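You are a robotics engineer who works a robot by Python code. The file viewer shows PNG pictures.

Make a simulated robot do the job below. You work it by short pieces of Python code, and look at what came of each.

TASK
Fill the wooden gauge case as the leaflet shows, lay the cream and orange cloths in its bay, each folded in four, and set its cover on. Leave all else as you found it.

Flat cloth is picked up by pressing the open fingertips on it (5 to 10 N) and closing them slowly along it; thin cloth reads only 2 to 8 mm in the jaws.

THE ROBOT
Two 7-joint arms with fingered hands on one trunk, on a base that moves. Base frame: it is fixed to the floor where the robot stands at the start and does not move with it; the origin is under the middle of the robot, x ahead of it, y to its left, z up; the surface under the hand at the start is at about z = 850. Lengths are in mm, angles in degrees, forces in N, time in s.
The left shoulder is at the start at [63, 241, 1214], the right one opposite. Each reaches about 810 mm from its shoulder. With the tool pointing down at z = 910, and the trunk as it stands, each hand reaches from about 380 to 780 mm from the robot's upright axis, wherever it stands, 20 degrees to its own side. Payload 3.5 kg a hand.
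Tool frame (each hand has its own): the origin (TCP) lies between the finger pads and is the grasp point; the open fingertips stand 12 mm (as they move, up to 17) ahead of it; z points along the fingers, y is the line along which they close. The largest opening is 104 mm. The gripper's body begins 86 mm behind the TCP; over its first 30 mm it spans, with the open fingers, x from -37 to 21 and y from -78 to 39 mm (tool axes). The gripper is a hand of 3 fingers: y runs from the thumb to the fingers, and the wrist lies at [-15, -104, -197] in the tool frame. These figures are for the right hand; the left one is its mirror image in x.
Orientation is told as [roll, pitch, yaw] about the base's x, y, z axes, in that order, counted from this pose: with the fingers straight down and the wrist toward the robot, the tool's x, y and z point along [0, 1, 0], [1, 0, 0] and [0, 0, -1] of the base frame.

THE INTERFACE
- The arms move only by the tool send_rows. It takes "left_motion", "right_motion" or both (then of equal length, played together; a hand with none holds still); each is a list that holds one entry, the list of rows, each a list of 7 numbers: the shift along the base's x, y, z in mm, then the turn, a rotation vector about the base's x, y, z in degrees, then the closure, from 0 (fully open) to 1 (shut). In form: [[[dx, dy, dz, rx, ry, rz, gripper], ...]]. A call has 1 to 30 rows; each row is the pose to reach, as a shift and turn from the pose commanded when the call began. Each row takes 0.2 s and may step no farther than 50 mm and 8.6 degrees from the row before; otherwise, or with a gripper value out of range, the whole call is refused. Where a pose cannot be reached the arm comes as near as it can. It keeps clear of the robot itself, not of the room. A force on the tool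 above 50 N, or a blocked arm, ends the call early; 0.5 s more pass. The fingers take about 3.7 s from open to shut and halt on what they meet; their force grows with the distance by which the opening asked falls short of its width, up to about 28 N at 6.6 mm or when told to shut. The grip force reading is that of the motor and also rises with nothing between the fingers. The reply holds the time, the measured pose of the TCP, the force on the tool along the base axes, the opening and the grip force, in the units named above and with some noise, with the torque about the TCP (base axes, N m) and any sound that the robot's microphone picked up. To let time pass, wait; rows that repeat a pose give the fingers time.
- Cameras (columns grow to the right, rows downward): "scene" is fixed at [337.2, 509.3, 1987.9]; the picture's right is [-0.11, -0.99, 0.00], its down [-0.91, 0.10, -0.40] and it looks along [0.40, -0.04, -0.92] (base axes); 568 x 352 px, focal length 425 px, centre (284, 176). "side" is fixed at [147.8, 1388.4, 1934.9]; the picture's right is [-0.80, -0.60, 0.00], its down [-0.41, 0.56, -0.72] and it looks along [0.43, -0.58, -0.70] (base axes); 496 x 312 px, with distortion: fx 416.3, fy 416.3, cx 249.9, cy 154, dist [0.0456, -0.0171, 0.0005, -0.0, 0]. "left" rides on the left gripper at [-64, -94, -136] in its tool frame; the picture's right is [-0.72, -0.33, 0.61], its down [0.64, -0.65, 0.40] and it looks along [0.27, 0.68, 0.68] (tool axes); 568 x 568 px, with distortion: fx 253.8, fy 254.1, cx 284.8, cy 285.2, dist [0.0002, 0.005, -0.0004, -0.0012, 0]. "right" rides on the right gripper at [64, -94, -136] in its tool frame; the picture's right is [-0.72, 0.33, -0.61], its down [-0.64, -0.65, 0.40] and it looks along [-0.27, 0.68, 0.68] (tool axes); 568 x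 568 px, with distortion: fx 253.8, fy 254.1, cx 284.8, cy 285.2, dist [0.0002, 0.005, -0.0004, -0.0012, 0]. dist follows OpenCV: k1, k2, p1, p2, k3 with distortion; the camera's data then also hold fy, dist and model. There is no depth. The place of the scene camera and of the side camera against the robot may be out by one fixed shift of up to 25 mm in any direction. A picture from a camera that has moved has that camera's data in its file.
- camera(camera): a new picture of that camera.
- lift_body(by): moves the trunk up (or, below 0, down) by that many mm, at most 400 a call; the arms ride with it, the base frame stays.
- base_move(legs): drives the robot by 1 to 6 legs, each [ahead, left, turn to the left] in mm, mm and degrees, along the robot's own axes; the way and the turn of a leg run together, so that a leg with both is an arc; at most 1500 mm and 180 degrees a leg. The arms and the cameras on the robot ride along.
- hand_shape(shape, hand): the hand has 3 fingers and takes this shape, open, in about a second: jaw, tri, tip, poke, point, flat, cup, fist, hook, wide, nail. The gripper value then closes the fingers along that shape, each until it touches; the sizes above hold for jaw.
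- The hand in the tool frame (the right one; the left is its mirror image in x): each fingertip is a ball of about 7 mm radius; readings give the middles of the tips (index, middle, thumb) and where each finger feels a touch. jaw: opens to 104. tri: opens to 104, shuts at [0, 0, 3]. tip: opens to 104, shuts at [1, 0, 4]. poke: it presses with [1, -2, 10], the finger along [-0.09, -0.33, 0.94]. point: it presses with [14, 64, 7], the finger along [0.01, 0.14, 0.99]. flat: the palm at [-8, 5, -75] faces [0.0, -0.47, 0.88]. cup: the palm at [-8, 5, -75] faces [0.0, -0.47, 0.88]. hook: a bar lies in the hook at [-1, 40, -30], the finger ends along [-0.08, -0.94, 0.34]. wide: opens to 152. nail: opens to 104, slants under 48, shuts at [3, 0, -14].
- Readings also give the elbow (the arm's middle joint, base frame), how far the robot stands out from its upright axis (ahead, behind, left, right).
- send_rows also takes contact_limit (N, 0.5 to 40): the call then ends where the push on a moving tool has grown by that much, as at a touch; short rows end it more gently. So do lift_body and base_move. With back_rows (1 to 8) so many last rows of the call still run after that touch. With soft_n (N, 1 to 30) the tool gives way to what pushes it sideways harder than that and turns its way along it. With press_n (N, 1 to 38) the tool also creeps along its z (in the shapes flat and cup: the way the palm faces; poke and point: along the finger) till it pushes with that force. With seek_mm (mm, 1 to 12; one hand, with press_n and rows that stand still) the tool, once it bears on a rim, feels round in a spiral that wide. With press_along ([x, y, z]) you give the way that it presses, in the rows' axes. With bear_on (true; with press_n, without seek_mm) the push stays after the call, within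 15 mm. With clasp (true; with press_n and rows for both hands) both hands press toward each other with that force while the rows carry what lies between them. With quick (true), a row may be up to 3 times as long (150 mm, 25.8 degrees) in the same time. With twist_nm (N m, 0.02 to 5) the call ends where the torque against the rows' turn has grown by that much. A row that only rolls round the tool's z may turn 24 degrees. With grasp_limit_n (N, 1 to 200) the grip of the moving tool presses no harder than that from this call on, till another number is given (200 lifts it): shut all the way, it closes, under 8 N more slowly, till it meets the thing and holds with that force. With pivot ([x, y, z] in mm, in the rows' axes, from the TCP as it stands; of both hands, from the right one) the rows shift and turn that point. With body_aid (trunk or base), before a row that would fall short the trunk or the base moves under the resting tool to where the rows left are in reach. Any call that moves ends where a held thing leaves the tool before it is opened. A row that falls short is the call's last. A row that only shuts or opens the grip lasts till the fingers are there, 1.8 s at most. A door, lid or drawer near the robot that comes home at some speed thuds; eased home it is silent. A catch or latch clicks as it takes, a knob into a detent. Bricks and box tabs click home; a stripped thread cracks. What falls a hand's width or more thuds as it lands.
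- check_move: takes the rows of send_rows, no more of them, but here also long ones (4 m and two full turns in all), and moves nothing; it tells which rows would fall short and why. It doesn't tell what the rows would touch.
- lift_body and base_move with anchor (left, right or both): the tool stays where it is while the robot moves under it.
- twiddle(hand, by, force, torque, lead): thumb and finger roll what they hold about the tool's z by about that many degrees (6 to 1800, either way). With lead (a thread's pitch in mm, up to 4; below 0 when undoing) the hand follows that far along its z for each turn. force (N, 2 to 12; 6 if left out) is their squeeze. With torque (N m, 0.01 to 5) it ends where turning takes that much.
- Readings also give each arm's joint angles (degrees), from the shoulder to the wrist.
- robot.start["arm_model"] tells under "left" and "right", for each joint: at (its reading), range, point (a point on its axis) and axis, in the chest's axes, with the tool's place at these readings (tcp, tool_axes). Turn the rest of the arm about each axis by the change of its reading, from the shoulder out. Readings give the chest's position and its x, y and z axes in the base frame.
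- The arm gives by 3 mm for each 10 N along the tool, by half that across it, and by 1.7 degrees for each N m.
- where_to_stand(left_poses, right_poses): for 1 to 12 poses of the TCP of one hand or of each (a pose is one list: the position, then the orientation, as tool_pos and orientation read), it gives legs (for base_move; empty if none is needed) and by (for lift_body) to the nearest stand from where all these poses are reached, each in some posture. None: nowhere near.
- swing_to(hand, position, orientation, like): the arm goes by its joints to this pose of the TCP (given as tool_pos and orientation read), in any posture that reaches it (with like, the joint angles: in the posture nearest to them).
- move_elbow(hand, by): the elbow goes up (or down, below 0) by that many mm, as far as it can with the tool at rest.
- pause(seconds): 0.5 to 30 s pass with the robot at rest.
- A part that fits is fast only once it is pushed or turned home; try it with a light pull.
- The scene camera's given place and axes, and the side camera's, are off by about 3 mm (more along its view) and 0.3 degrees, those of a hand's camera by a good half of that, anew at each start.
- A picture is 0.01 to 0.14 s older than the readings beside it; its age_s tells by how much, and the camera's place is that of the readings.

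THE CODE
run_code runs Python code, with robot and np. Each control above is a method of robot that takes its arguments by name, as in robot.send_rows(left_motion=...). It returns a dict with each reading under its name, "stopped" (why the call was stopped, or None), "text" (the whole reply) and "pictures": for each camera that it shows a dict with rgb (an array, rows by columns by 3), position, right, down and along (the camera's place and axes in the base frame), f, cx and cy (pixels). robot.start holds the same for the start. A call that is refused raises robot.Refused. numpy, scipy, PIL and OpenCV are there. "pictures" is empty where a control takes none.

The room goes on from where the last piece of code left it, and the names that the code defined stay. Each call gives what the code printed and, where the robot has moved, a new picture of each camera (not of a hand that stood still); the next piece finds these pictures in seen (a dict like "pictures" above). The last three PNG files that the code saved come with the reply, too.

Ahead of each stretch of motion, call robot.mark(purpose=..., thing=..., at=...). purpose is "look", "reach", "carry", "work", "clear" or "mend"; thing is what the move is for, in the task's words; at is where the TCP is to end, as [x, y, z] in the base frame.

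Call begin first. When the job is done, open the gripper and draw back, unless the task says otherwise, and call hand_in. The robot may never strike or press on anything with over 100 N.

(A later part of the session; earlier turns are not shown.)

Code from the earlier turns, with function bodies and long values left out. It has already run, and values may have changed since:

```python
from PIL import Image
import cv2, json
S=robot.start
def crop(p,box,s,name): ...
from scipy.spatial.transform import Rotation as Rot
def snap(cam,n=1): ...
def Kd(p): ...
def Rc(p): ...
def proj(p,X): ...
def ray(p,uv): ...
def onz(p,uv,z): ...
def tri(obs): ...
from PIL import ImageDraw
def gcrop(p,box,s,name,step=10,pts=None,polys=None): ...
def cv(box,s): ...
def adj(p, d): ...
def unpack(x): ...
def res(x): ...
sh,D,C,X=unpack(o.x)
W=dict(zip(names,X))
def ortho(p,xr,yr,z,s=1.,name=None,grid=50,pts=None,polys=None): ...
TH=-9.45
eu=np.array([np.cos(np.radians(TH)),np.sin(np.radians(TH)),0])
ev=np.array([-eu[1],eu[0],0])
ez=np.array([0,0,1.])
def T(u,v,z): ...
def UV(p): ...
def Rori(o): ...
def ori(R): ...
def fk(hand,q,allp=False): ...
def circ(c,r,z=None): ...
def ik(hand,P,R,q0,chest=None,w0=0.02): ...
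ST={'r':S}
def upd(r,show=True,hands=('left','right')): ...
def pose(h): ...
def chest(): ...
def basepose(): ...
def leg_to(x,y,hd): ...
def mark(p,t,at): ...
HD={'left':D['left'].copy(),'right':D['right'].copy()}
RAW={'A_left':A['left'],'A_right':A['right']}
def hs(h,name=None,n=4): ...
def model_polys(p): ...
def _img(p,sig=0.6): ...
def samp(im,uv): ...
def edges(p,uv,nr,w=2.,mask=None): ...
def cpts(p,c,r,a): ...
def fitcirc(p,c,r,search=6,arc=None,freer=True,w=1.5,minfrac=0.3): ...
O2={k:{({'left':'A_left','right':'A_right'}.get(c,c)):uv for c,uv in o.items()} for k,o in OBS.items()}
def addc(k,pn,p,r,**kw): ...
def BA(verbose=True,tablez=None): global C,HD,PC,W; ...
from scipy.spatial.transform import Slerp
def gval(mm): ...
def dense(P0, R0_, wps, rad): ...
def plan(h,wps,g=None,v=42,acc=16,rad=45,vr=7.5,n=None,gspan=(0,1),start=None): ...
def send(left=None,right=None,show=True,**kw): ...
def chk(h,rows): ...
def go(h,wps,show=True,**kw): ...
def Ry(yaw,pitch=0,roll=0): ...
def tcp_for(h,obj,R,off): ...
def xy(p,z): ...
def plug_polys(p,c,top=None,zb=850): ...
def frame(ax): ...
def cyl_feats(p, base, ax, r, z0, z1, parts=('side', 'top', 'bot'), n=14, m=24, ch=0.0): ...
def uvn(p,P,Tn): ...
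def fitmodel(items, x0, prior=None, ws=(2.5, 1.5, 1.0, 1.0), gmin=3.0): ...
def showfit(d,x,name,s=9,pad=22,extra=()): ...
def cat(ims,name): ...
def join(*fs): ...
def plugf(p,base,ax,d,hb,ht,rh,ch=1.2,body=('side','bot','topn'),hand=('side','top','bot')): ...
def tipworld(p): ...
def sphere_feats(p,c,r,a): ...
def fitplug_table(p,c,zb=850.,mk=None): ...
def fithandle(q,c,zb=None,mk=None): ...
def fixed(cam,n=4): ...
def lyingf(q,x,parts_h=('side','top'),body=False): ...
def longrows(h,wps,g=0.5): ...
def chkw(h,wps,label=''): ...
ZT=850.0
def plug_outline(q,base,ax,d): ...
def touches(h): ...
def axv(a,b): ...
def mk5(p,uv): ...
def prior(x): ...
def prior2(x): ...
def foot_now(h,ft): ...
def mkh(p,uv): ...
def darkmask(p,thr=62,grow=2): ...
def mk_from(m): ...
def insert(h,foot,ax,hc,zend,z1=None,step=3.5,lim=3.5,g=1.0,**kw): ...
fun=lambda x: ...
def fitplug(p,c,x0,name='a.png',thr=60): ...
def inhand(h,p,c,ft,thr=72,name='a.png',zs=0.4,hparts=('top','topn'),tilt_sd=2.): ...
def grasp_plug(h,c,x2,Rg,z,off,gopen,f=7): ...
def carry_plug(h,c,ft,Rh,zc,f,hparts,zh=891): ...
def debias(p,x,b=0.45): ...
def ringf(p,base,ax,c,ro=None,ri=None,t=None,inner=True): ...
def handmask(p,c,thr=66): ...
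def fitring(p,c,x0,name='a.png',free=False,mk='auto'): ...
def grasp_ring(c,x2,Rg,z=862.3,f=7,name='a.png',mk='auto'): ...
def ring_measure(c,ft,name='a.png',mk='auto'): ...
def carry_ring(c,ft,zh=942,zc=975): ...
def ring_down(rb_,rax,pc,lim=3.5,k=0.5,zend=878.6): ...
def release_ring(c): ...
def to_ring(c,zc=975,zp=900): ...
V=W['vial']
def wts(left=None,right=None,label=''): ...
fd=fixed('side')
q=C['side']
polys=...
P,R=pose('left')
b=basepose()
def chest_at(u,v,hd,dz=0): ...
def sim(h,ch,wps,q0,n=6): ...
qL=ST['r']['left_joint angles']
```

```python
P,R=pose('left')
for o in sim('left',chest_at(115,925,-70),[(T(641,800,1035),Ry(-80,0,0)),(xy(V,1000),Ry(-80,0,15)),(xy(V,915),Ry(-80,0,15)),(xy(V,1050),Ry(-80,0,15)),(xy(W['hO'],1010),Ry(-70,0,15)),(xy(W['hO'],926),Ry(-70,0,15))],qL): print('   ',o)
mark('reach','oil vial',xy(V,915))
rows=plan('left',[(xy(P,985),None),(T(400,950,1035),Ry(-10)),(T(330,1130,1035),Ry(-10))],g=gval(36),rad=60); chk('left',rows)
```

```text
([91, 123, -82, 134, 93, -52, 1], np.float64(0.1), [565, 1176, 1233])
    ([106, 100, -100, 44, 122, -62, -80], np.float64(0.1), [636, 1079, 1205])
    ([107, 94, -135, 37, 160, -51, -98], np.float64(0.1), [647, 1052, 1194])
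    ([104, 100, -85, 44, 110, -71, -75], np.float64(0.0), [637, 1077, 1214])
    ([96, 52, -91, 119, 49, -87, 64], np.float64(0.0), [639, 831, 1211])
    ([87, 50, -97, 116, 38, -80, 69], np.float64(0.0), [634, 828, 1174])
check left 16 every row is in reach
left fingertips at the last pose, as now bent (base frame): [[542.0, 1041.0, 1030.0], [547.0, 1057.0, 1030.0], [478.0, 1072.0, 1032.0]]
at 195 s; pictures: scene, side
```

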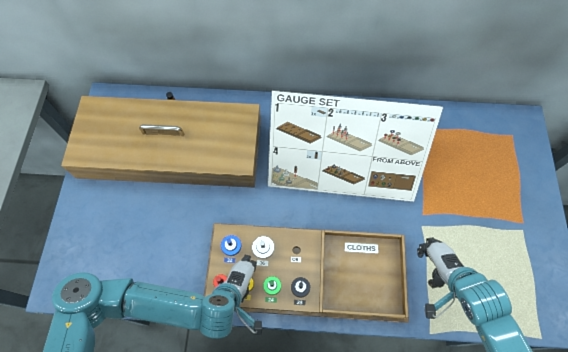

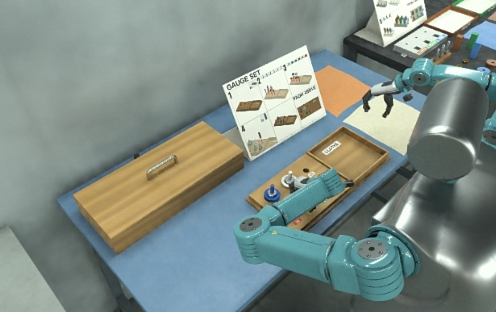

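```python
for u,v,hd in [(115,970,-70),(115,1000,-70),(115,1000,-78),(120,980,-60)]:
    print(u,v,hd)
    for o in sim('left',chest_at(u,v,hd),[(T(641,850,1035),Ry(-80,0,0)),(xy(V,1000),Ry(-80,0,15)),(xy(V,915),Ry(-80,0,15)),(xy(V,1050),Ry(-80,0,15)),(xy(W['hO'],1010),Ry(-70,0,15)),(xy(W['hO'],926),Ry(-70,0,15))],qL)[1:]: print('   ',o)
ql=adj(RAW['B_left'],HD['left']); print([UV(onz(ql,(185,517),z)) for z in (750,800,850)], UV(onz(ql,(249,468),850)))
```

```text
115 970 -70
    ([101, 97, -98, 48, 121, -58, -74], np.float64(0.1), [642, 1110, 1209])
    ([94, 91, -121, 41, 156, -46, -92], np.float64(0.1), [651, 1083, 1199])
    ([102, 97, -85, 47, 110, -67, -69], np.float64(0.0), [643, 1108, 1216])
    ([95, 45, -90, 108, 49, -84, 60], np.float64(0.0), [622, 845, 1207])
    ([87, 44, -94, 105, 40, -77, 65], np.float64(0.0), [618, 843, 1170])
115 1000 -70
    ([97, 94, -95, 48, 121, -56, -71], np.float64(0.1), [647, 1126, 1212])
    ([86, 89, -111, 42, 152, -44, -88], np.float64(0.0), [655, 1101, 1198])
    ([100, 94, -84, 48, 109, -65, -66], np.float64(0.0), [648, 1125, 1217])
    ([94, 40, -88, 100, 49, -83, 57], np.float64(0.0), [609, 854, 1204])
    ([86, 39, -93, 97, 41, -76, 62], np.float64(0.0), [604, 853, 1166])
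115 1000 -78
    ([108, 106, -99, 48, 115, -61, -73], np.float64(0.1), [642, 1109, 1199])
    ([122, 104, -130, 42, 133, -50, -85], np.float64(0.1), [646, 1092, 1176])
    ([106, 105, -85, 48, 106, -69, -69], np.float64(0.0), [644, 1106, 1209])
    ([97, 54, -93, 109, 50, -84, 62], np.float64(0.0), [625, 842, 1215])
    ([89, 52, -97, 106, 41, -76, 68], np.float64(0.0), [620, 838, 1181])
120 980 -60
    ([88, 81, -83, 46, 117, -57, -68], np.float64(0.1), [649, 1132, 1206])
    ([73, 76, -84, 39, 133, -48, -80], np.float64(0.0), [652, 1113, 1177])
    ([96, 81, -80, 46, 108, -65, -65], np.float64(0.0), [650, 1130, 1218])
    ([93, 27, -87, 93, 48, -82, 53], np.float64(0.0), [595, 863, 1198])
    ([85, 26, -91, 90, 40, -75, 58], np.float64(0.0), [589, 863, 1157])
[array([ 348.3, 1484.7,  750. ]), array([ 334.9, 1414.7,  800. ]), array([ 321.4, 1344.8,  850. ])] [ 327.9 1225.1  850. ]
at 195 s; pictures: none, as the robot has not moved
```

```python
P,R=pose('left')
mark('reach','oil vial',xy(V,915))
go('left',[(xy(P,985),None),(T(400,930,1035),Ry(-15)),(T(330,1105,1035),Ry(-15))],g=gval(36),rad=60)
g=T(116,980,0); lg=leg_to(g[0],g[1],TH-65); print(lg)
r=upd(robot.base_move(legs=[lg])); b=basepose(); print(UV([b[0],b[1],0]),b[2]-TH,r['stands out'])
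```

```text
t=198.7 stop=None
 left pos [ 506.6 1036.  1034.5] uv [ 329.6 1105.1 1034.5] ori [  0.   -0.2 -24.3] F [ 0.6 -0.3  1. ] M [0.13, 0.14, 0.01] gap 36.4 gf 0.1 elbow [ 151. 1178. 1253.] q [ 81.2 117.6 -76.6 131.3  95.7 -47.7  -1. ]
 | left joints allow a turn about the tool's z of: [190.0, -40.0]
[-81.74038248745411, 344.10279614464037, -65.2024405872624]
t=201.8 stop=None
 left pos [ 784.5  758.7 1034.2] uv [ 649.3  877.2 1034.2] ori [  0.   -0.1 -89. ] F [ 0.6 -0.1  0.7] M [0.08, 0.04, -0.05] gap 36.4 gf 0.0 elbow [ 761.1 1140.  1253. ] q [ 81.1 117.5 -76.5 131.3  95.5 -47.9  -0.7]
 right pos [ -19.2  385.7 1010.5] uv [ -82.3  377.3 1010.5] ori [  0.1   0.1 -64.3] F [0.2 0.4 0.4] M [-0.04, 0.05, 0.0] gap 49.6 gf 0.0 elbow [-222.  713. 1215.] q [ 100.7   89.5  -95.5  110.2  -98.7   52.3 -166.1]
[115.2 983.8   0. ] -64.52196487769872 [530.0, 240.0, 580.0, 600.0]
at 202 s; pictures: scene, right, left, side
```

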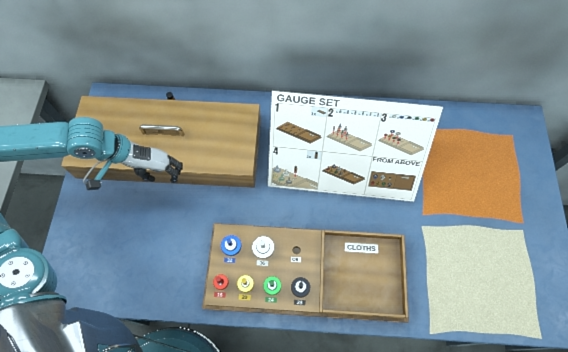

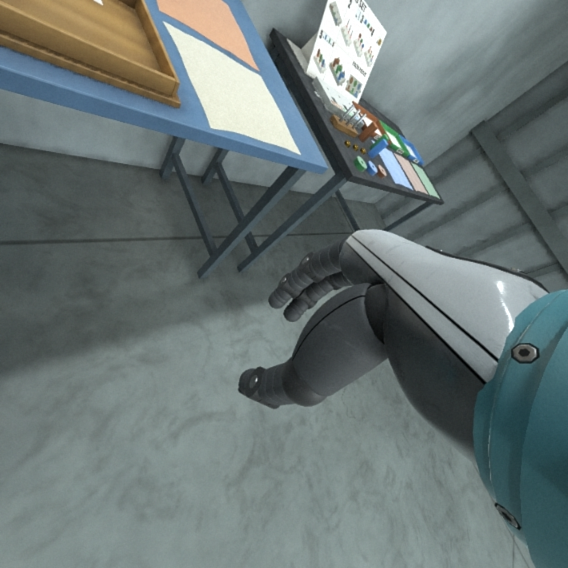

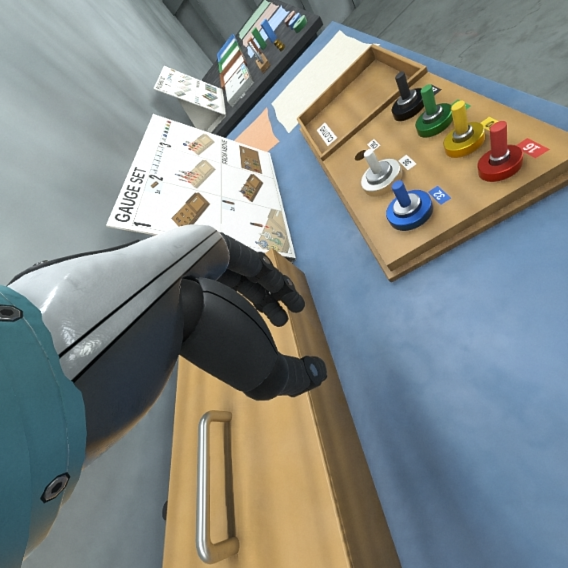

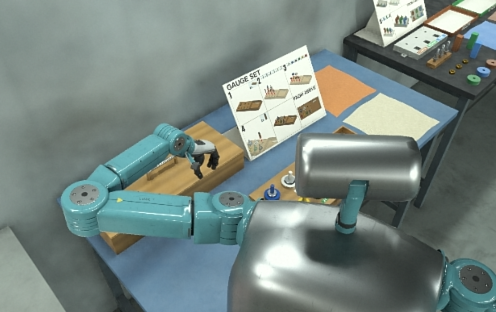

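```python
pc1=hs('left','C_l1',6)
Rv=Ry(-80,0,15)
chkw('left',[(T(860,930,1035),Ry(-80,0,12)),(xy(V,985),Rv),(xy(V,913),Rv),(xy(V,1050),Rv),(xy(W['hO'],1010),Ry(-70,0,15)),(xy(W['hO'],926),Ry(-70,0,15))])
rows=plan('left',[(T(900,935,1030),Ry(-80,0,13)),(xy(V,975),Rv)],rad=40); chk('left',rows)
```

```text
-> every row is in reach | left fingertips at the last pose, as now bent (base frame): [[601.0, 416.0, 920.0], [618.0, 419.0, 925.0], [600.0, 467.0, 923.0]]
check left 11 every row is in reach
left fingertips at the last pose, as now bent (base frame): [[1101.0, 746.0, 969.0], [1118.0, 746.0, 974.0], [1109.0, 797.0, 972.0]]
at 202 s; pictures: scene, side
```

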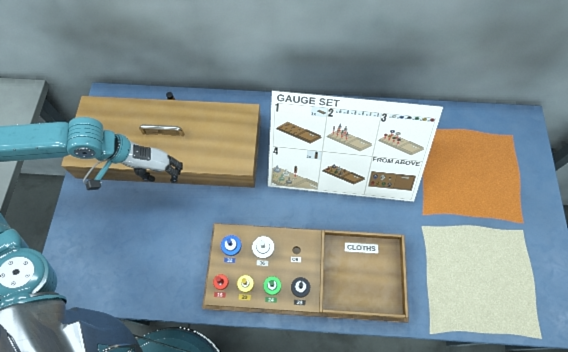

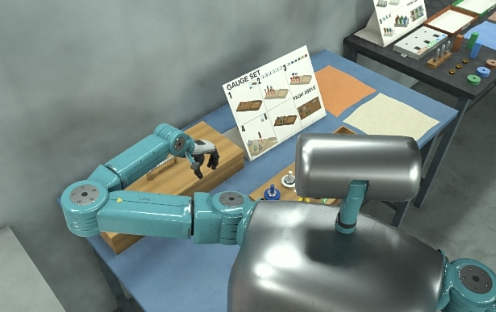

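```python
send(left=rows)
p=hs('left','C_l2',6)
gcrop(p,(240,270,400,430),7,'a.png',10,polys=[proj(p,circ(V,9)),proj(p,circ(V,10.3,850)),proj(p,np.linspace(W['cvFL'],W['cvFR'],60))])
```

```text
t=204.3 stop=None
 left pos [1108.1  771.1  975. ] uv [966.5 942.6 975. ] ori [ 15.1  -0.1 -89.6] F [-0.7 -0.2  0.6] M [0.06, -0.12, 0.04] gap 36.4 gf 0.1 elbow [ 821.  998. 1205.] q [ 79.7  86.6 -83.5  45.2 126.7 -52.9 -74.8]
 | left joints allow a turn about the tool's z of: [10.0, -20.0]
at 204 s; pictures: scene, left, side, a.png
```

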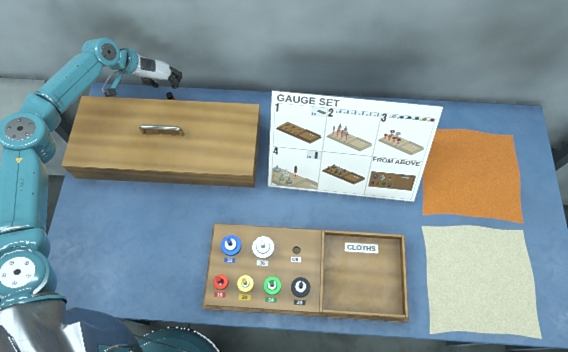

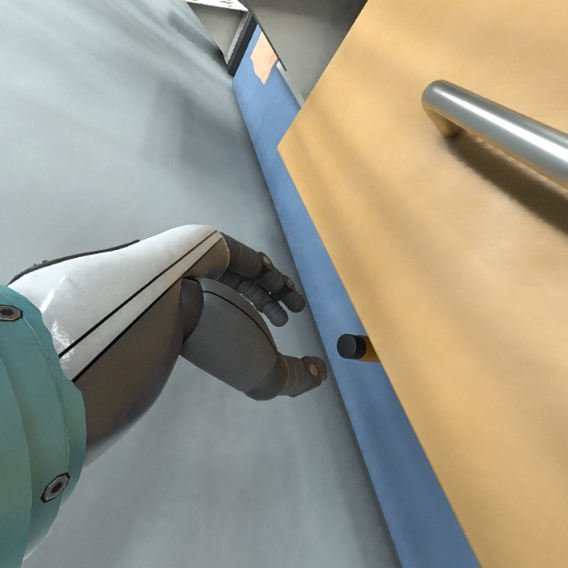

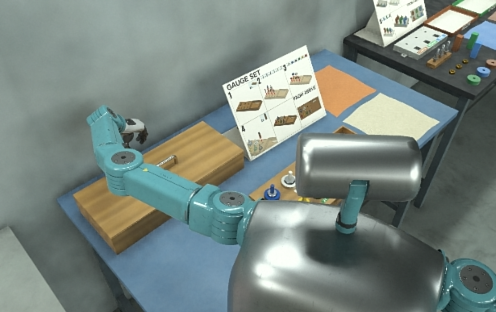

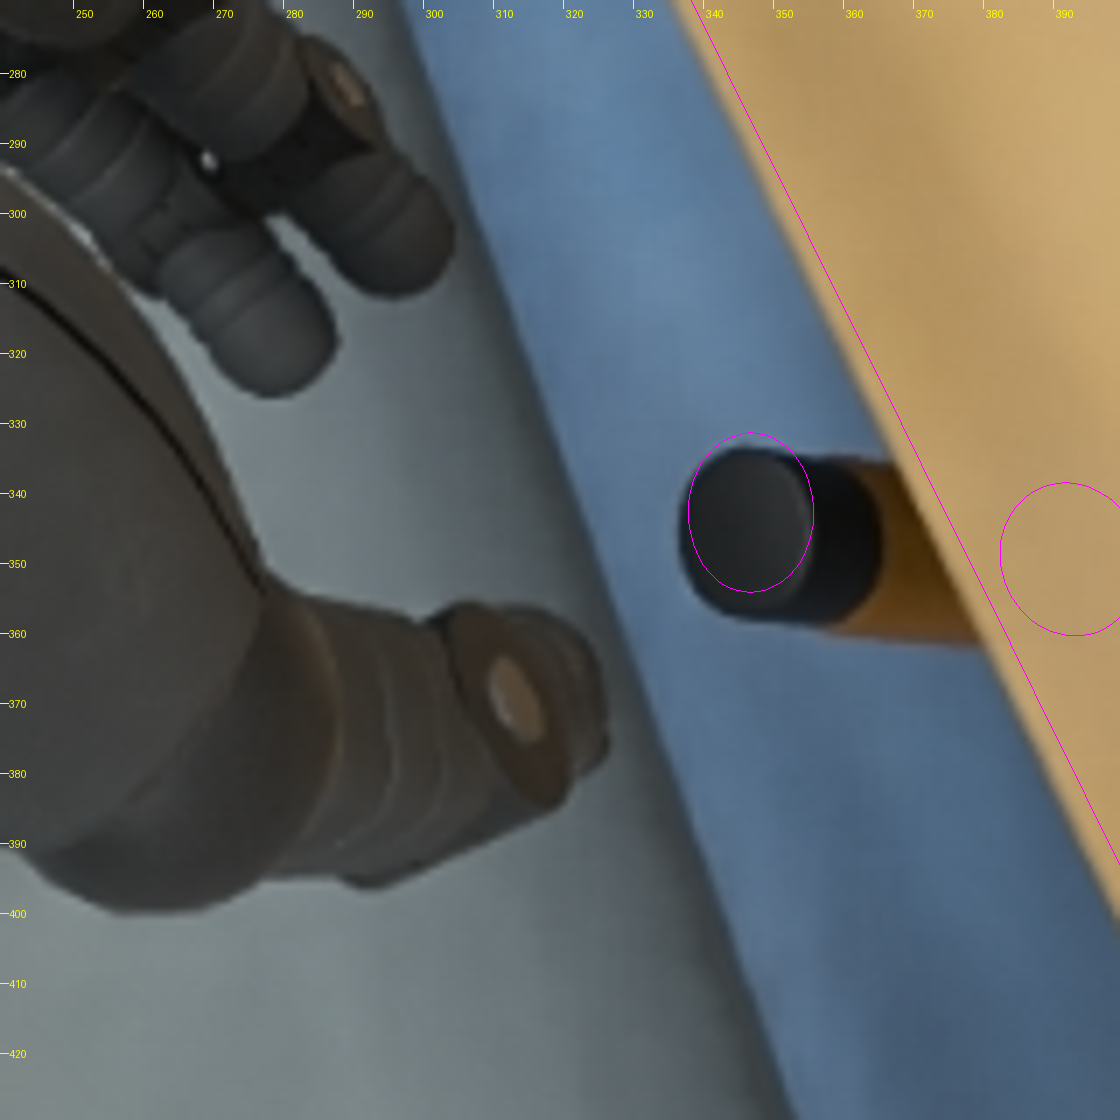

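```python
def vialf(p,top,ax,rc,hc_,rb,L=30):
    base=top-hc_*ax
    return join(cyl_feats(p,base,ax,rc,0,hc_,('side','top','bot','topn'),n=5,ch=1.0),cyl_feats(p,base-L*ax,ax,rb,0,L,('side',),n=14))
def cover_mask(p,uv):
    l=proj(p,[W['cvFL']*0.6+W['cvFR']*0.4+4*eu,W['cvFL']*0.4+W['cvFR']*0.6+4*eu]); d=l[1]-l[0]; n=np.array([d[1],-d[0]]); 
    return ((uv-l[0])@n)*((proj(p,V)[0]-l[0])@n)>0
g0=onz(p,(346.3,345.3),919.3)
fun=lambda x: vialf(p,np.array([x[0],x[1],919.3]),ez,x[2],x[3],x[4])
xv,sd,data,e=fitmodel([(p,fun,cover_mask)],[g0[0],g0[1],9.8,14,10.8]); print(np.round(xv,2).tolist(),sd,e)
showfit(data[0],xv,'a.png',s=10,pad=10)
Vt,e_=tri([(p,proj(p,[xv[0],xv[1],919.3])[0]),(C['scene'],O2['vial']['scene']),(C['side'],O2['vial']['side'])]); print(Vt,UV(Vt),e_)
def fitline(p,A_,B_,w=4,n=60):
    P_=np.linspace(A_,B_,n); uv,nr=uvn(p,P_,np.tile((B_-A_)/np.linalg.norm(B_-A_),(n,1))); e,g=edges(p,uv,nr,w); k=g>0.5*np.median(g[g>0]); return e[k]
e=fitline(p,W['cvFL']*.55+W['cvFR']*.45,W['cvFL']*.05+W['cvFR']*.95); Q=np.array([UV(q) for q in onz(p,e,938.0)]); print(Q[::8])
```

```text
[1111.2, 772.74, 10.05, 13.88, 10.68] [0.1 0.1 0.  0.2 0.1] 0.11614206642937791
[1110.6  771.7  918.2] [968.9 943.6 918.2] [array([ 0.7, -1.3]), array([-0. , -0.4]), array([-0.2,  0.2])]
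[[937.2 956.6 938. ]
 [937.3 920.4 938. ]
 [937.5 884.2 938. ]
 [938.  847.8 938. ]
 [938.2 811.7 938. ]
 [938.4 775.4 938. ]
 [938.6 739.3 938. ]
 [939.  703.  938. ]]
at 204 s; pictures: a.png
```

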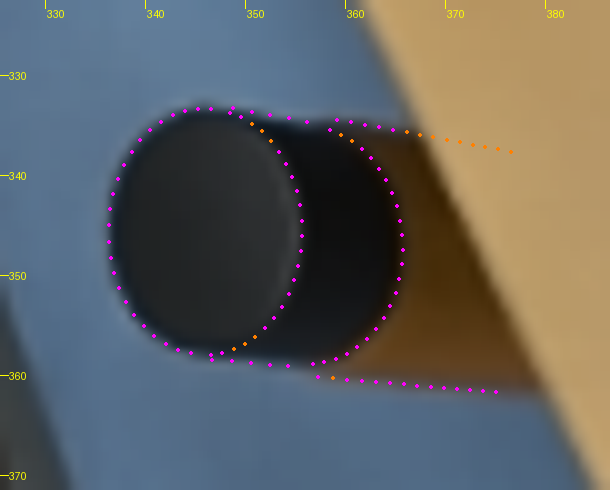

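```python
Vc=np.array([xv[0],xv[1],912.0])
gp=tcp_for('left',Vc,Rv,[0,-0.6,3.5]); print(gp)
mark('reach','oil vial',gp)
go('left',[(xy(gp,945),Rv),(gp,Rv)],g=gval(33),acc=8,contact_limit=4)
p=hs('left','C_l3',6); P,R=pose('left')
fun=lambda x: cyl_feats(p,np.array([x[0],x[1],x[2]-13.9]),ez,10.05,0,13.9,('side','top','bot','topn'),n=5,ch=1.0)
fun2=lambda x: cyl_feats(p,np.array([x[0],x[1],850.]),ez,10.68,0,55,('side',),n=24)
x3,sd,data,e=fitmodel([(p,fun,None),(p,fun2,None)],[xv[0],xv[1],919.3],lambda x:[(x[2]-919.3)/0.02]); print(x3,e,R.T@(xy(x3,912)-P))
showfit(data[0],x3,'a.png',s=8,pad=40,extra=[proj(p,circ(xy(x3,850),10.7))])
```

```text
[1110.3  772.1  915.4]
t=207.1 stop=None
 left pos [1110.7  772.6  915.6] uv [968.8 944.5 915.6] ori [ 15.2  -0.1 -89.5] F [-0.1 -0.2  1.2] M [0.13, -0.02, 0.0] gap 34.0 gf 0.1 elbow [ 822.  977. 1183.] q [ 68.4  81.4 -84.6  37.5 141.9 -47.8 -85.7]
 | left joints allow a turn about the tool's z of: [0.0, -20.0]
[1111.3  772.8  919.3] 0.3230094945017061 [-0.4 -0.2  3.6]
at 207 s; pictures: scene, left, side, a.png
```

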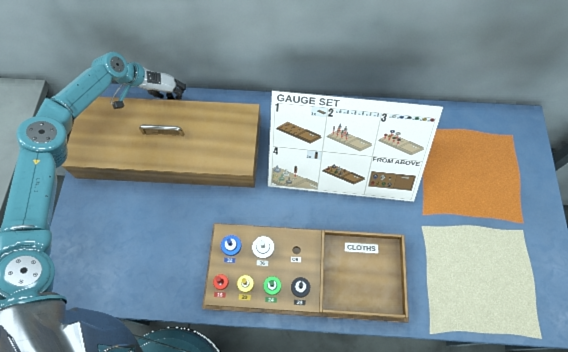

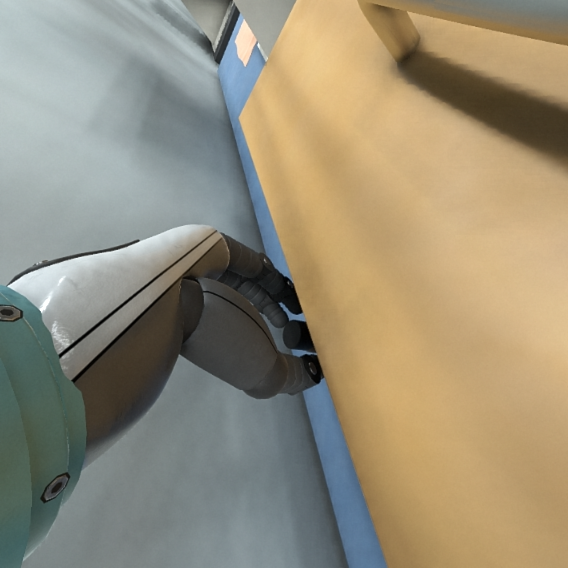

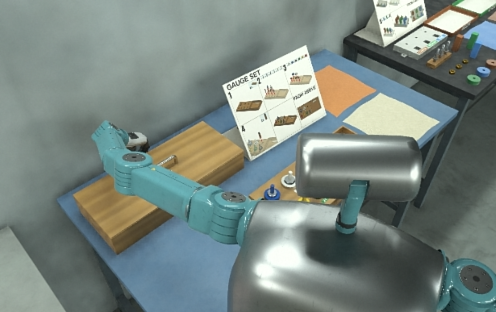

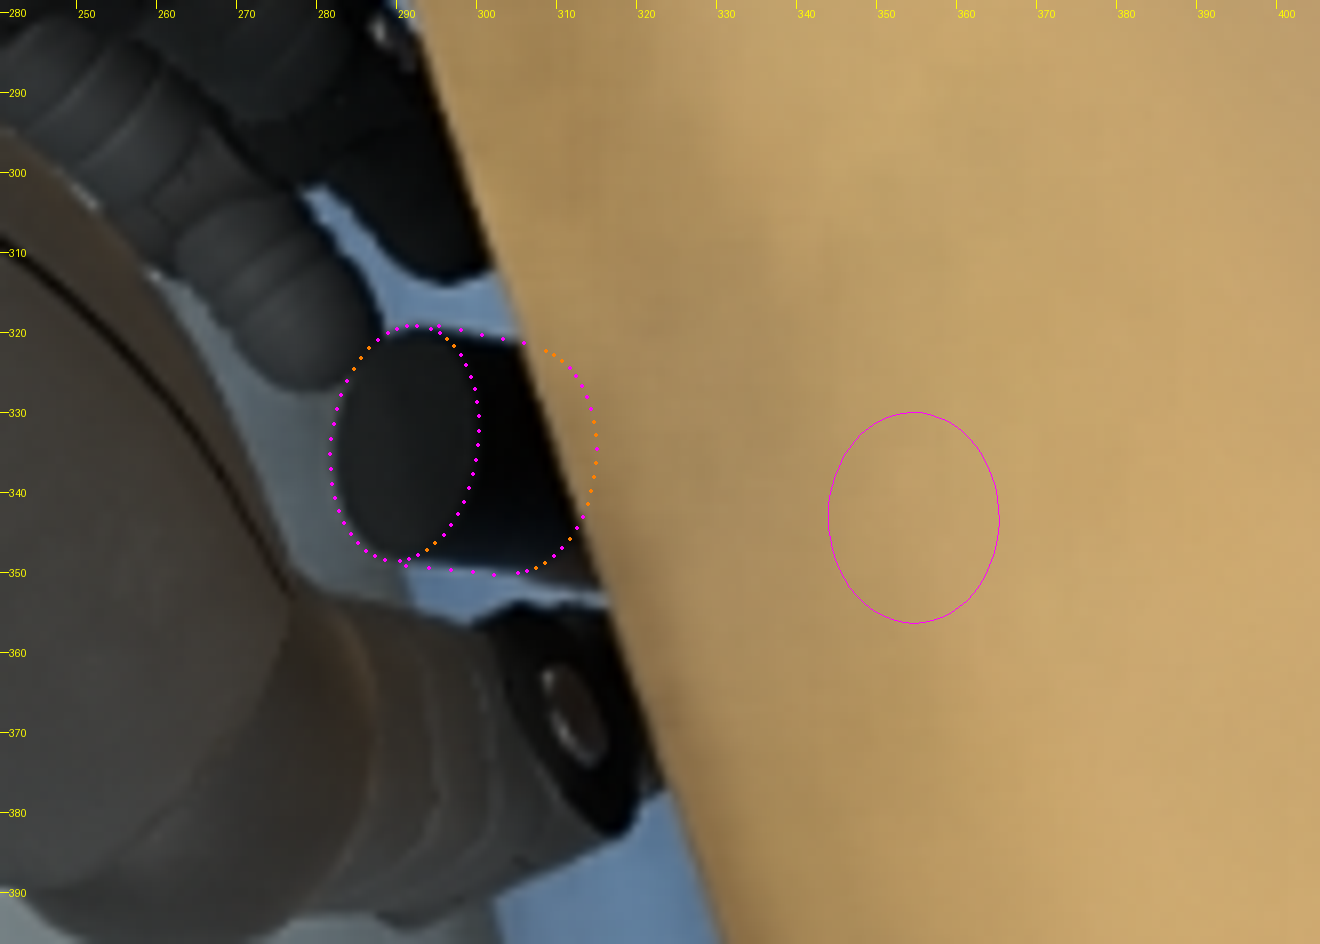

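```python
send(left=[[0,0,0,0,0,0,1.0]]*2,grasp_limit_n=5); print(ST['r']['left_fingertips'])
p=hs('left'); gcrop(p,(250,290,350,390),9,'a.png',10,polys=[proj(p,circ(x3,10))])
```

```text
t=209.1 stop=None
 left pos [1110.7  772.6  915.9] uv [968.8 944.5 915.9] ori [ 15.2  -0.1 -89.5] F [-0.4 -0.1  1.2] M [0.1, -0.08, 0.02] gap 13.3 gf 3.6 elbow [ 822.  977. 1184.] q [ 68.4  81.4 -84.6  37.6 141.8 -47.9 -85.7]
 | left_mean force: [-0.07, -0.19, 1.41] ; left_touch: [[-7.3, 7.2, 4.8], [5.8, 6.2, 3.6], [0.7, -10.8, 2.7]] ; right_mean force: [0.13, 0.23, 0.31] ; left joints allow a turn about the tool's z of: [0.0, -20.0]
[[-9.4, 12.8, 4.1], [8.9, 10.5, 4.1], [0.2, -16.9, 2.7]]
at 209 s; pictures: scene, left, side, a.png
```

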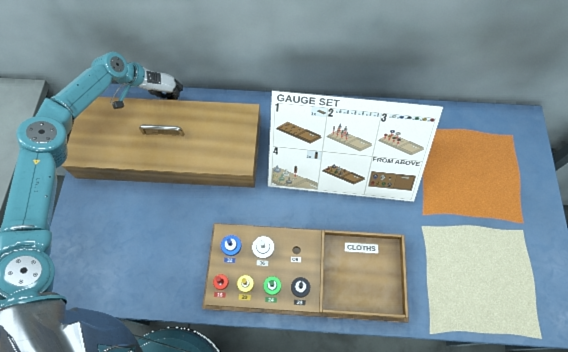

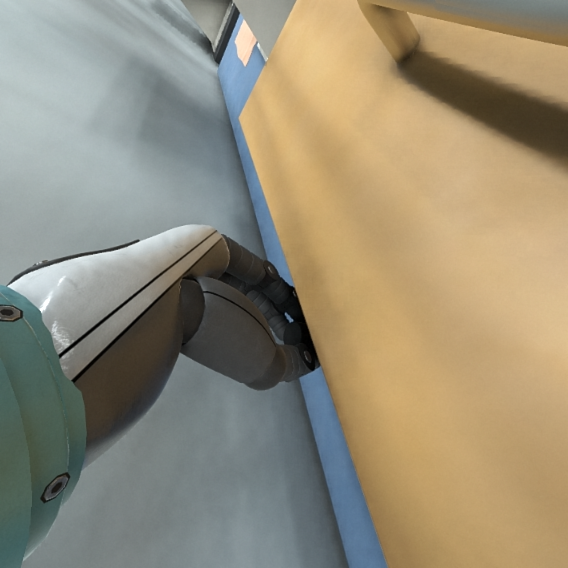

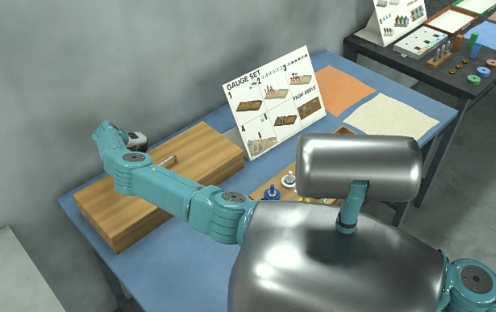

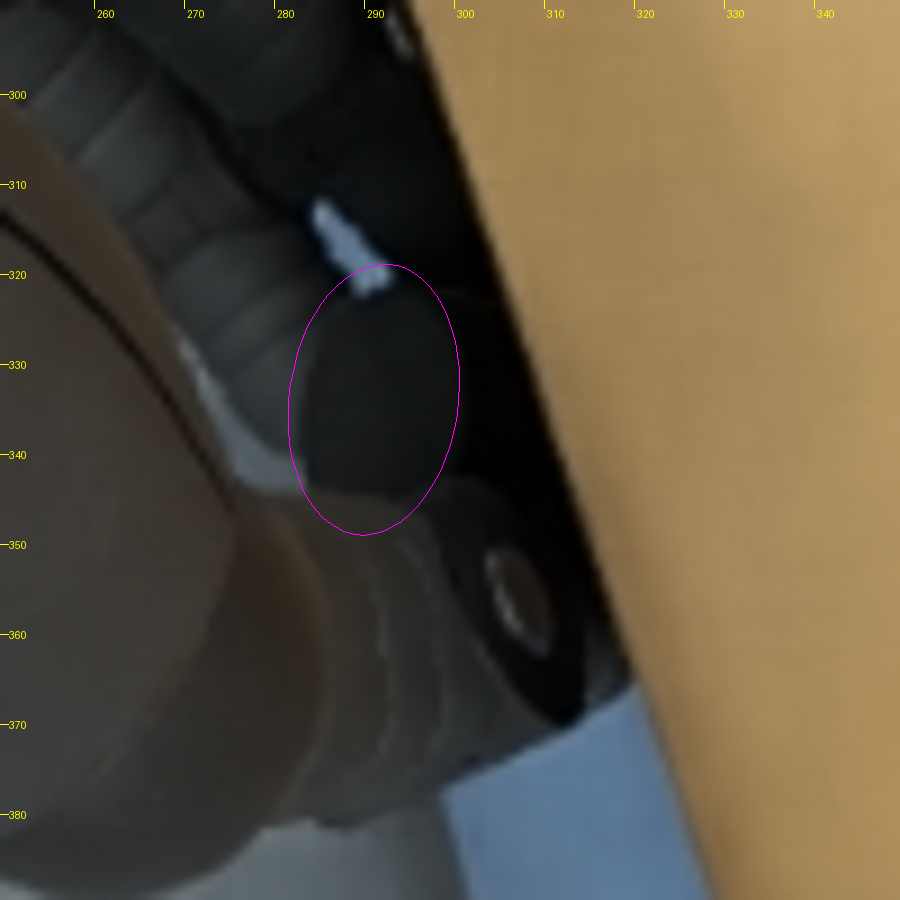

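```python
P,R=pose('left'); ftV=R.T@(xy(x3,ZT)-P); print(ftV)
Rh=Ry(-60,0,15); tgt=tcp_for('left',xy(W['hO'],892),Rh,ftV)
mark('carry','oil vial',tcp_for('left',xy(W['hO'],861.5),Rh,ftV))
rows=plan('left',[(xy(P,1060),R),(T(660,760,1060),Ry(-70,0,15)),(xy(tgt,1030),Rh),(tgt,Rh)],rad=40,acc=9,v=36); chk('left',rows)
send(left=rows); print(ST['r']['left_fingertips'])
p=hs('left','C_l4',6); P,R=pose('left'); f0=P+R@ftV
gcrop(p,(260,290,400,400),9,'a.png',10,polys=[proj(p,circ(f0,10.7)),proj(p,circ(f0+[0,0,69.3],10)),proj(p,circ(W['hO'],11))])
```

```text
[-16.7  -0.3  63.7]
check left 27 every row is in reach
left fingertips at the last pose, as now bent (base frame): [[602.0, 427.0, 951.0], [618.0, 434.0, 956.0], [599.0, 457.0, 955.0]]
t=214.8 stop=None
 left pos [604.6 440.9 957.2] uv [524.  534.2 957.2] ori [ 14.5   0.3 -69.3] F [-0.5 -0.4  0.8] M [0.11, -0.06, 0.03] gap 12.2 gf 3.3 elbow [ 720.  735. 1167.] q [ 86.2  30.7 -87.2  94.   41.6 -86.2  65. ]
 | left_touch: [[-6.2, 6.4, 4.3], [6.5, 5.8, 2.5], [-1.1, -10.5, 3.0]] ; left joints allow a turn about the tool's z of: [110.0, -90.0]
[[-9.4, 12.8, 4.1], [9.0, 10.0, 2.5], [0.2, -16.9, 2.7]]
at 215 s; pictures: scene, left, side, a.png
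```

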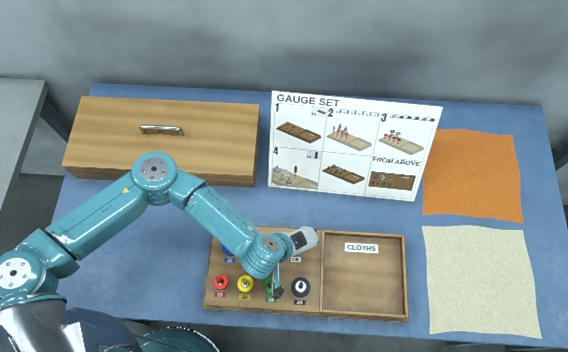

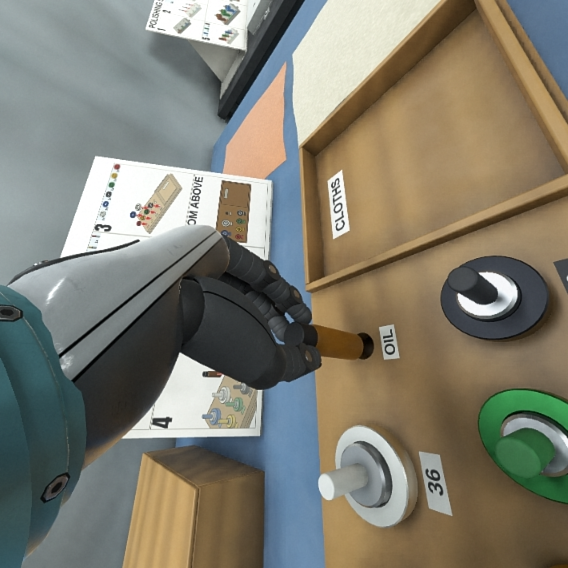

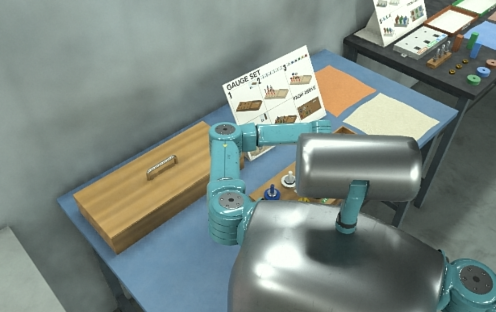

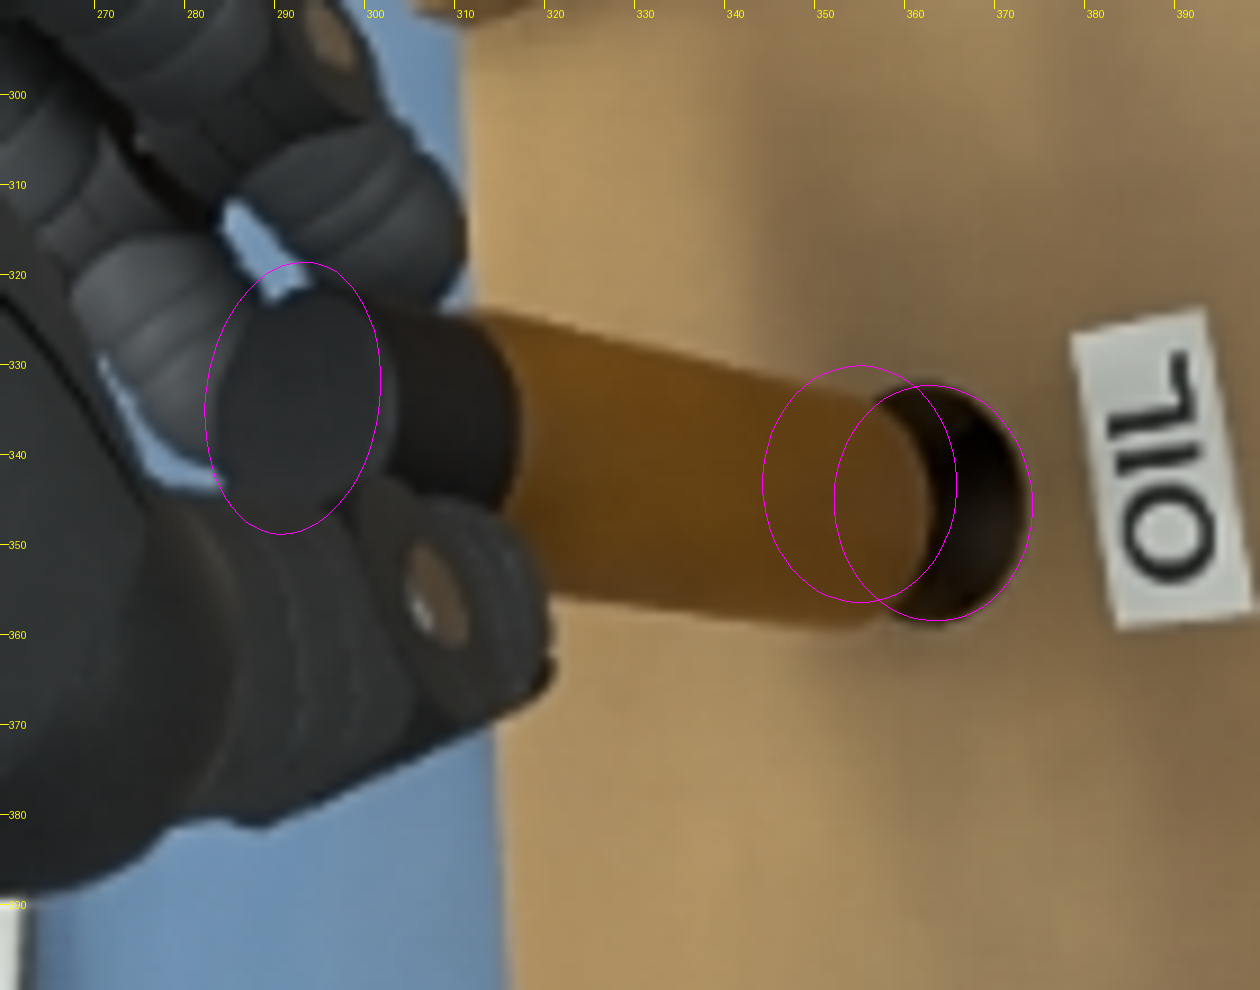

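```python
def mkv(p,uv): return ~((uv[:,0]<323)&(uv[:,1]>343))&~((uv[:,0]<312)&(uv[:,1]<325))
fb=lambda x: cyl_feats(p,x[:3],axv(x[3],x[4]),x[5],0,55.4,('side','bot'),n=24,ch=1.8)
fh=lambda x: cyl_feats(p,x[:3],axv(x[3],x[4]),10.05,55.4,69.3,('bot','top','topn'),ch=1.0)
x,sd,data,e=fitmodel([(p,fb,mkv),(p,fh,lambda p,uv:(uv[:,1]<343)&(uv[:,1]>326))],np.r_[f0+[2.5,1.5,0],0,0,10.7],lambda x:[(x[2]-f0[2])/0.02],ws=(3,2,1.5,1,1),gmin=2)
hc,hr,he,hf=fitcirc(p,W['hO'],10.9,search=0,arc=(-70,70),freer=False,w=1.5)
print(np.round(x,2).tolist(),np.round(sd,2).tolist(),f0,hc,W['hO'],e,he)
showfit(data[0],x,'a.png',s=9,pad=14,extra=[proj(p,circ(hc,hr)),proj(p,fh(x)[0])])
```

```text
[606.88, 443.36, 891.3, -2.8, -0.26, 10.75] [0.12, 0.08, 0.02, 0.11, 0.14, 0.05] [604.2 441.4 891.3] [605.5 442.  879. ] [604.9 441.9 879. ] 0.13995740311670424 0.07969858007795555
at 215 s; pictures: a.png
```

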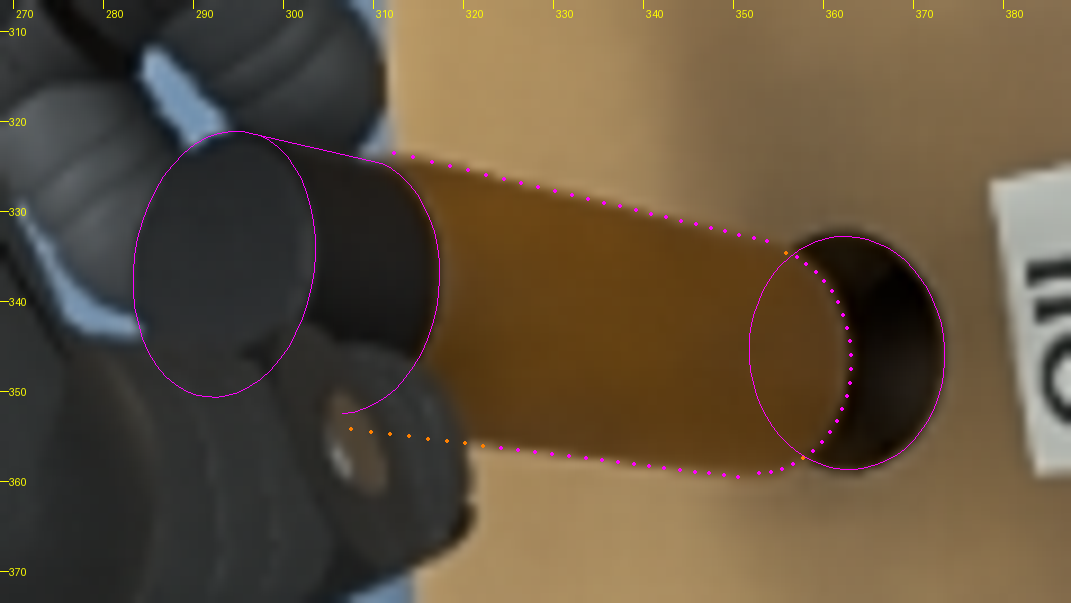

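```python
y=debias(p,x[:5].copy(),0.3)
f=insert('left',y[:3],axv(y[3],y[4]),hc,860.5,lim=3.0,step=2.8)
p=hs('left'); gcrop(p,(260,290,400,400),7,'a.png',10,polys=[proj(p,circ(xy(hc,861.6+69.3),10)),proj(p,circ(hc,11))])
```

```text
t=217.3 stop=None
 left pos [606.  440.1 927.6] uv [525.5 533.6 927.6] ori [ 12.3   0.5 -69.3] F [-0.1  0.2  2.2] M [-0.02, -0.03, 0.02] gap 12.2 gf 2.9 elbow [ 722.  741. 1150.] q [ 82.5  31.5 -87.2  92.7  39.4 -81.8  66.1]
 | left_touch: [[-7.1, 6.8, 5.3], [6.1, 6.2, 3.1], [-1.6, -11.7, 3.0]] ; left joints allow a turn about the tool's z of: [110.0, -90.0]
foot now [605.6 442.  861.6]
at 217 s; pictures: scene, left, side, a.png
```

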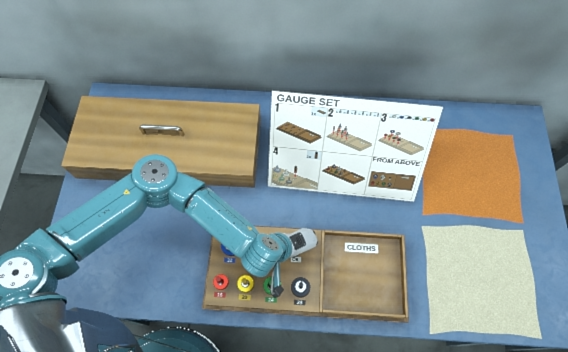

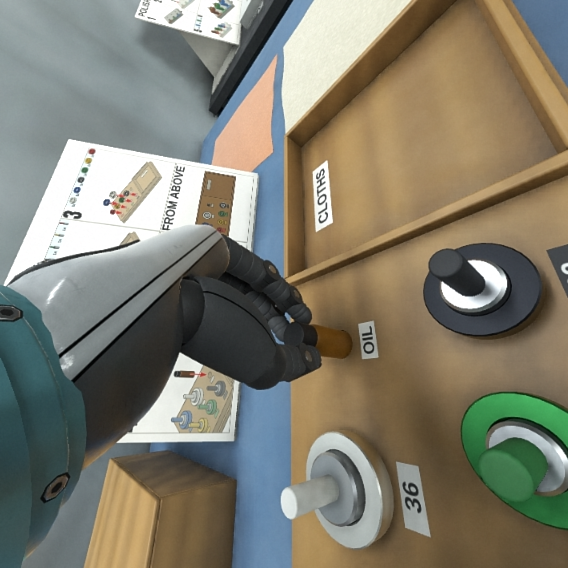

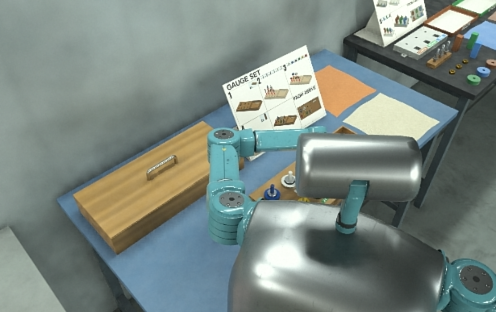

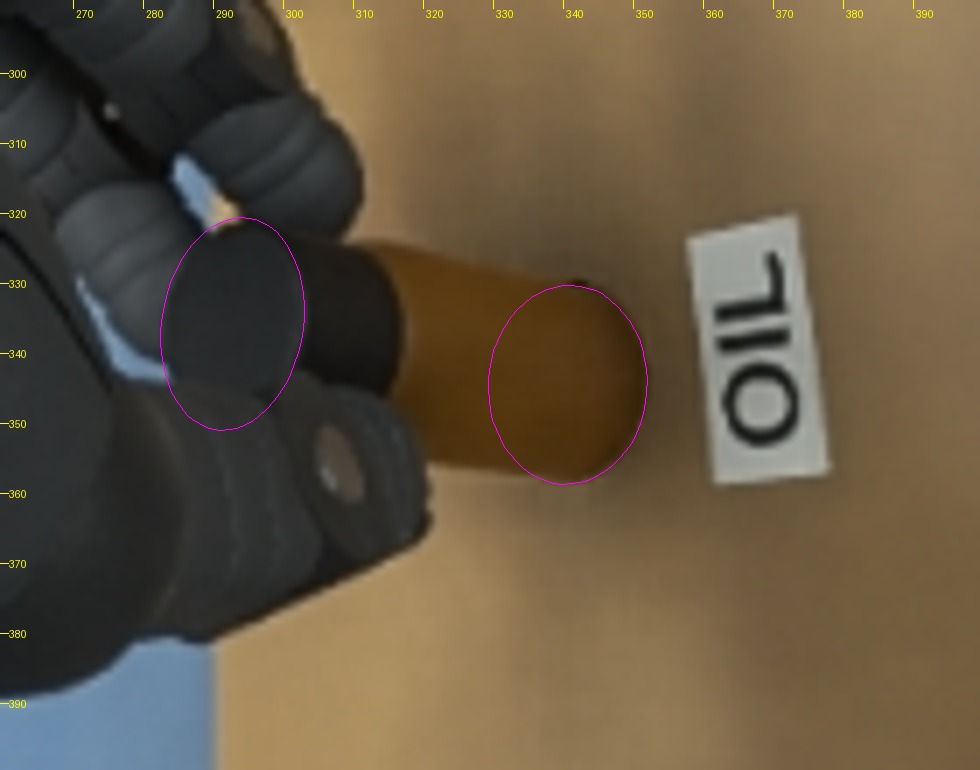

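```python
P,R=pose('left'); mark('clear','oil vial',xy(P,1000))
send(left=[[0,0,0,0,0,0,gval(36)]],show=False)
def orthoT(p,ur,vr,z,s=2.,name=None,grid=50,polys=None,pts=None):
    us=np.arange(ur[1],ur[0],-1/s); vs=np.arange(vr[1],vr[0],-1/s); UU,VV=np.meshgrid(us,vs,indexing='ij')
    Pw=np.outer(UU.ravel(),eu)+np.outer(VV.ravel(),ev)+z*ez
    uv=proj(p,Pw).astype(np.float32); uv[((Pw-p['position'])@p['along'])<10]=-10
    arr=cv2.remap(p['rgb'],uv[:,0].reshape(UU.shape),uv[:,1].reshape(UU.shape),cv2.INTER_CUBIC)
    im=Image.fromarray(arr); d=ImageDraw.Draw(im); f=lambda u,v:((vr[1]-v)*s,(ur[1]-u)*s)
    if grid:
        for u in range(int(np.ceil(ur[0]/grid))*grid,int(ur[1]),grid):
            d.text((2,f(u,0)[1]-5),str(u),fill=(255,0,0))
            for v in range(int(np.ceil(vr[0]/grid))*grid,int(vr[1]),grid):
                a,b=f(u,v); d.line([a-3,b,a+3,b],fill=(255,0,0)); d.line([a,b-3,a,b+3],fill=(255,0,0))
        for v in range(int(np.ceil(vr[0]/grid))*grid,int(vr[1]),grid): d.text((f(0,v)[0]-8,2),str(v),fill=(255,0,0))
    for pl in polys or []: d.line([f(q[0],q[1]) for q in pl],fill=(255,0,255))
    for q in pts or []:
        a,b=f(q[0],q[1]); d.ellipse([a-4,b-4,a+4,b+4],outline=(255,0,255))
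    if name: im.save(name)
    return im
fs=fixed('scene',6); CL0=fs
orthoT(fs,(300,980),(-250,500),851,1.7,'a.png')
qR=np.array(ST['r']['right_joint angles']); qRf=np.array([95,70,-88,110,70,-55,30.])
ch=chest_at(-10,60,0)
seq=[(T(400,-80,1000),Ry(20)),(T(365,-80,861),Ry(20)),(T(480,-80,980),Ry(20)),(T(610,-80,865),Ry(20)),(T(680,-85,861),Ry(20)),(T(495,170,865),Ry(60)),(T(495,50,980),Ry(60)),(T(495,-80,865),Ry(60))]
for q0 in (qR,qRf):
    for o in sim('right',ch,seq,q0): print(o)
    print()
```

```text
([98, 53, -96, 138, -128, 72, -109], np.float64(0.0), [253, -404, 1216])
([77, 51, -107, 135, -160, 67, -99], np.float64(0.0), [245, -397, 1136])
([97, 47, -97, 119, -126, 63, -119], np.float64(0.0), [273, -383, 1210])
([85, 30, -100, 75, -121, 41, -138], np.float64(0.0), [318, -305, 1152])
([82, 15, -94, 42, -101, 38, -168], np.float64(0.1), [336, -232, 1136])
([83, 4, -100, 72, -111, 40, -163], np.float64(0.0), [341, -172, 1136])
([95, 28, -94, 96, -99, 49, -168], np.float64(0.0), [328, -296, 1203])
([112, 30, -145, 98, -90, 5, -172], np.float64(9.2), [314, -318, 1263])

([92, 53, -89, 138, 52, -75, 69], np.float64(0.0), [252, -404, 1199])
([72, 52, -102, 135, 20, -68, 78], np.float64(0.0), [236, -400, 1122])
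([91, 48, -91, 119, 53, -66, 59], np.float64(0.0), [271, -384, 1193])
([82, 30, -95, 75, 57, -44, 40], np.float64(0.0), [314, -306, 1139])
([80, 15, -89, 42, 75, -39, 11], np.float64(0.1), [335, -233, 1130])
([80, 4, -96, 72, 67, -42, 15], np.float64(0.0), [337, -174, 1124])
([91, 28, -90, 96, 78, -52, 11], np.float64(0.0), [327, -296, 1187])
([79, 45, -93, 95, 83, -39, -12], np.float64(0.0), [270, -373, 1140])
at 219 s; pictures: scene, left, side, a.png
```

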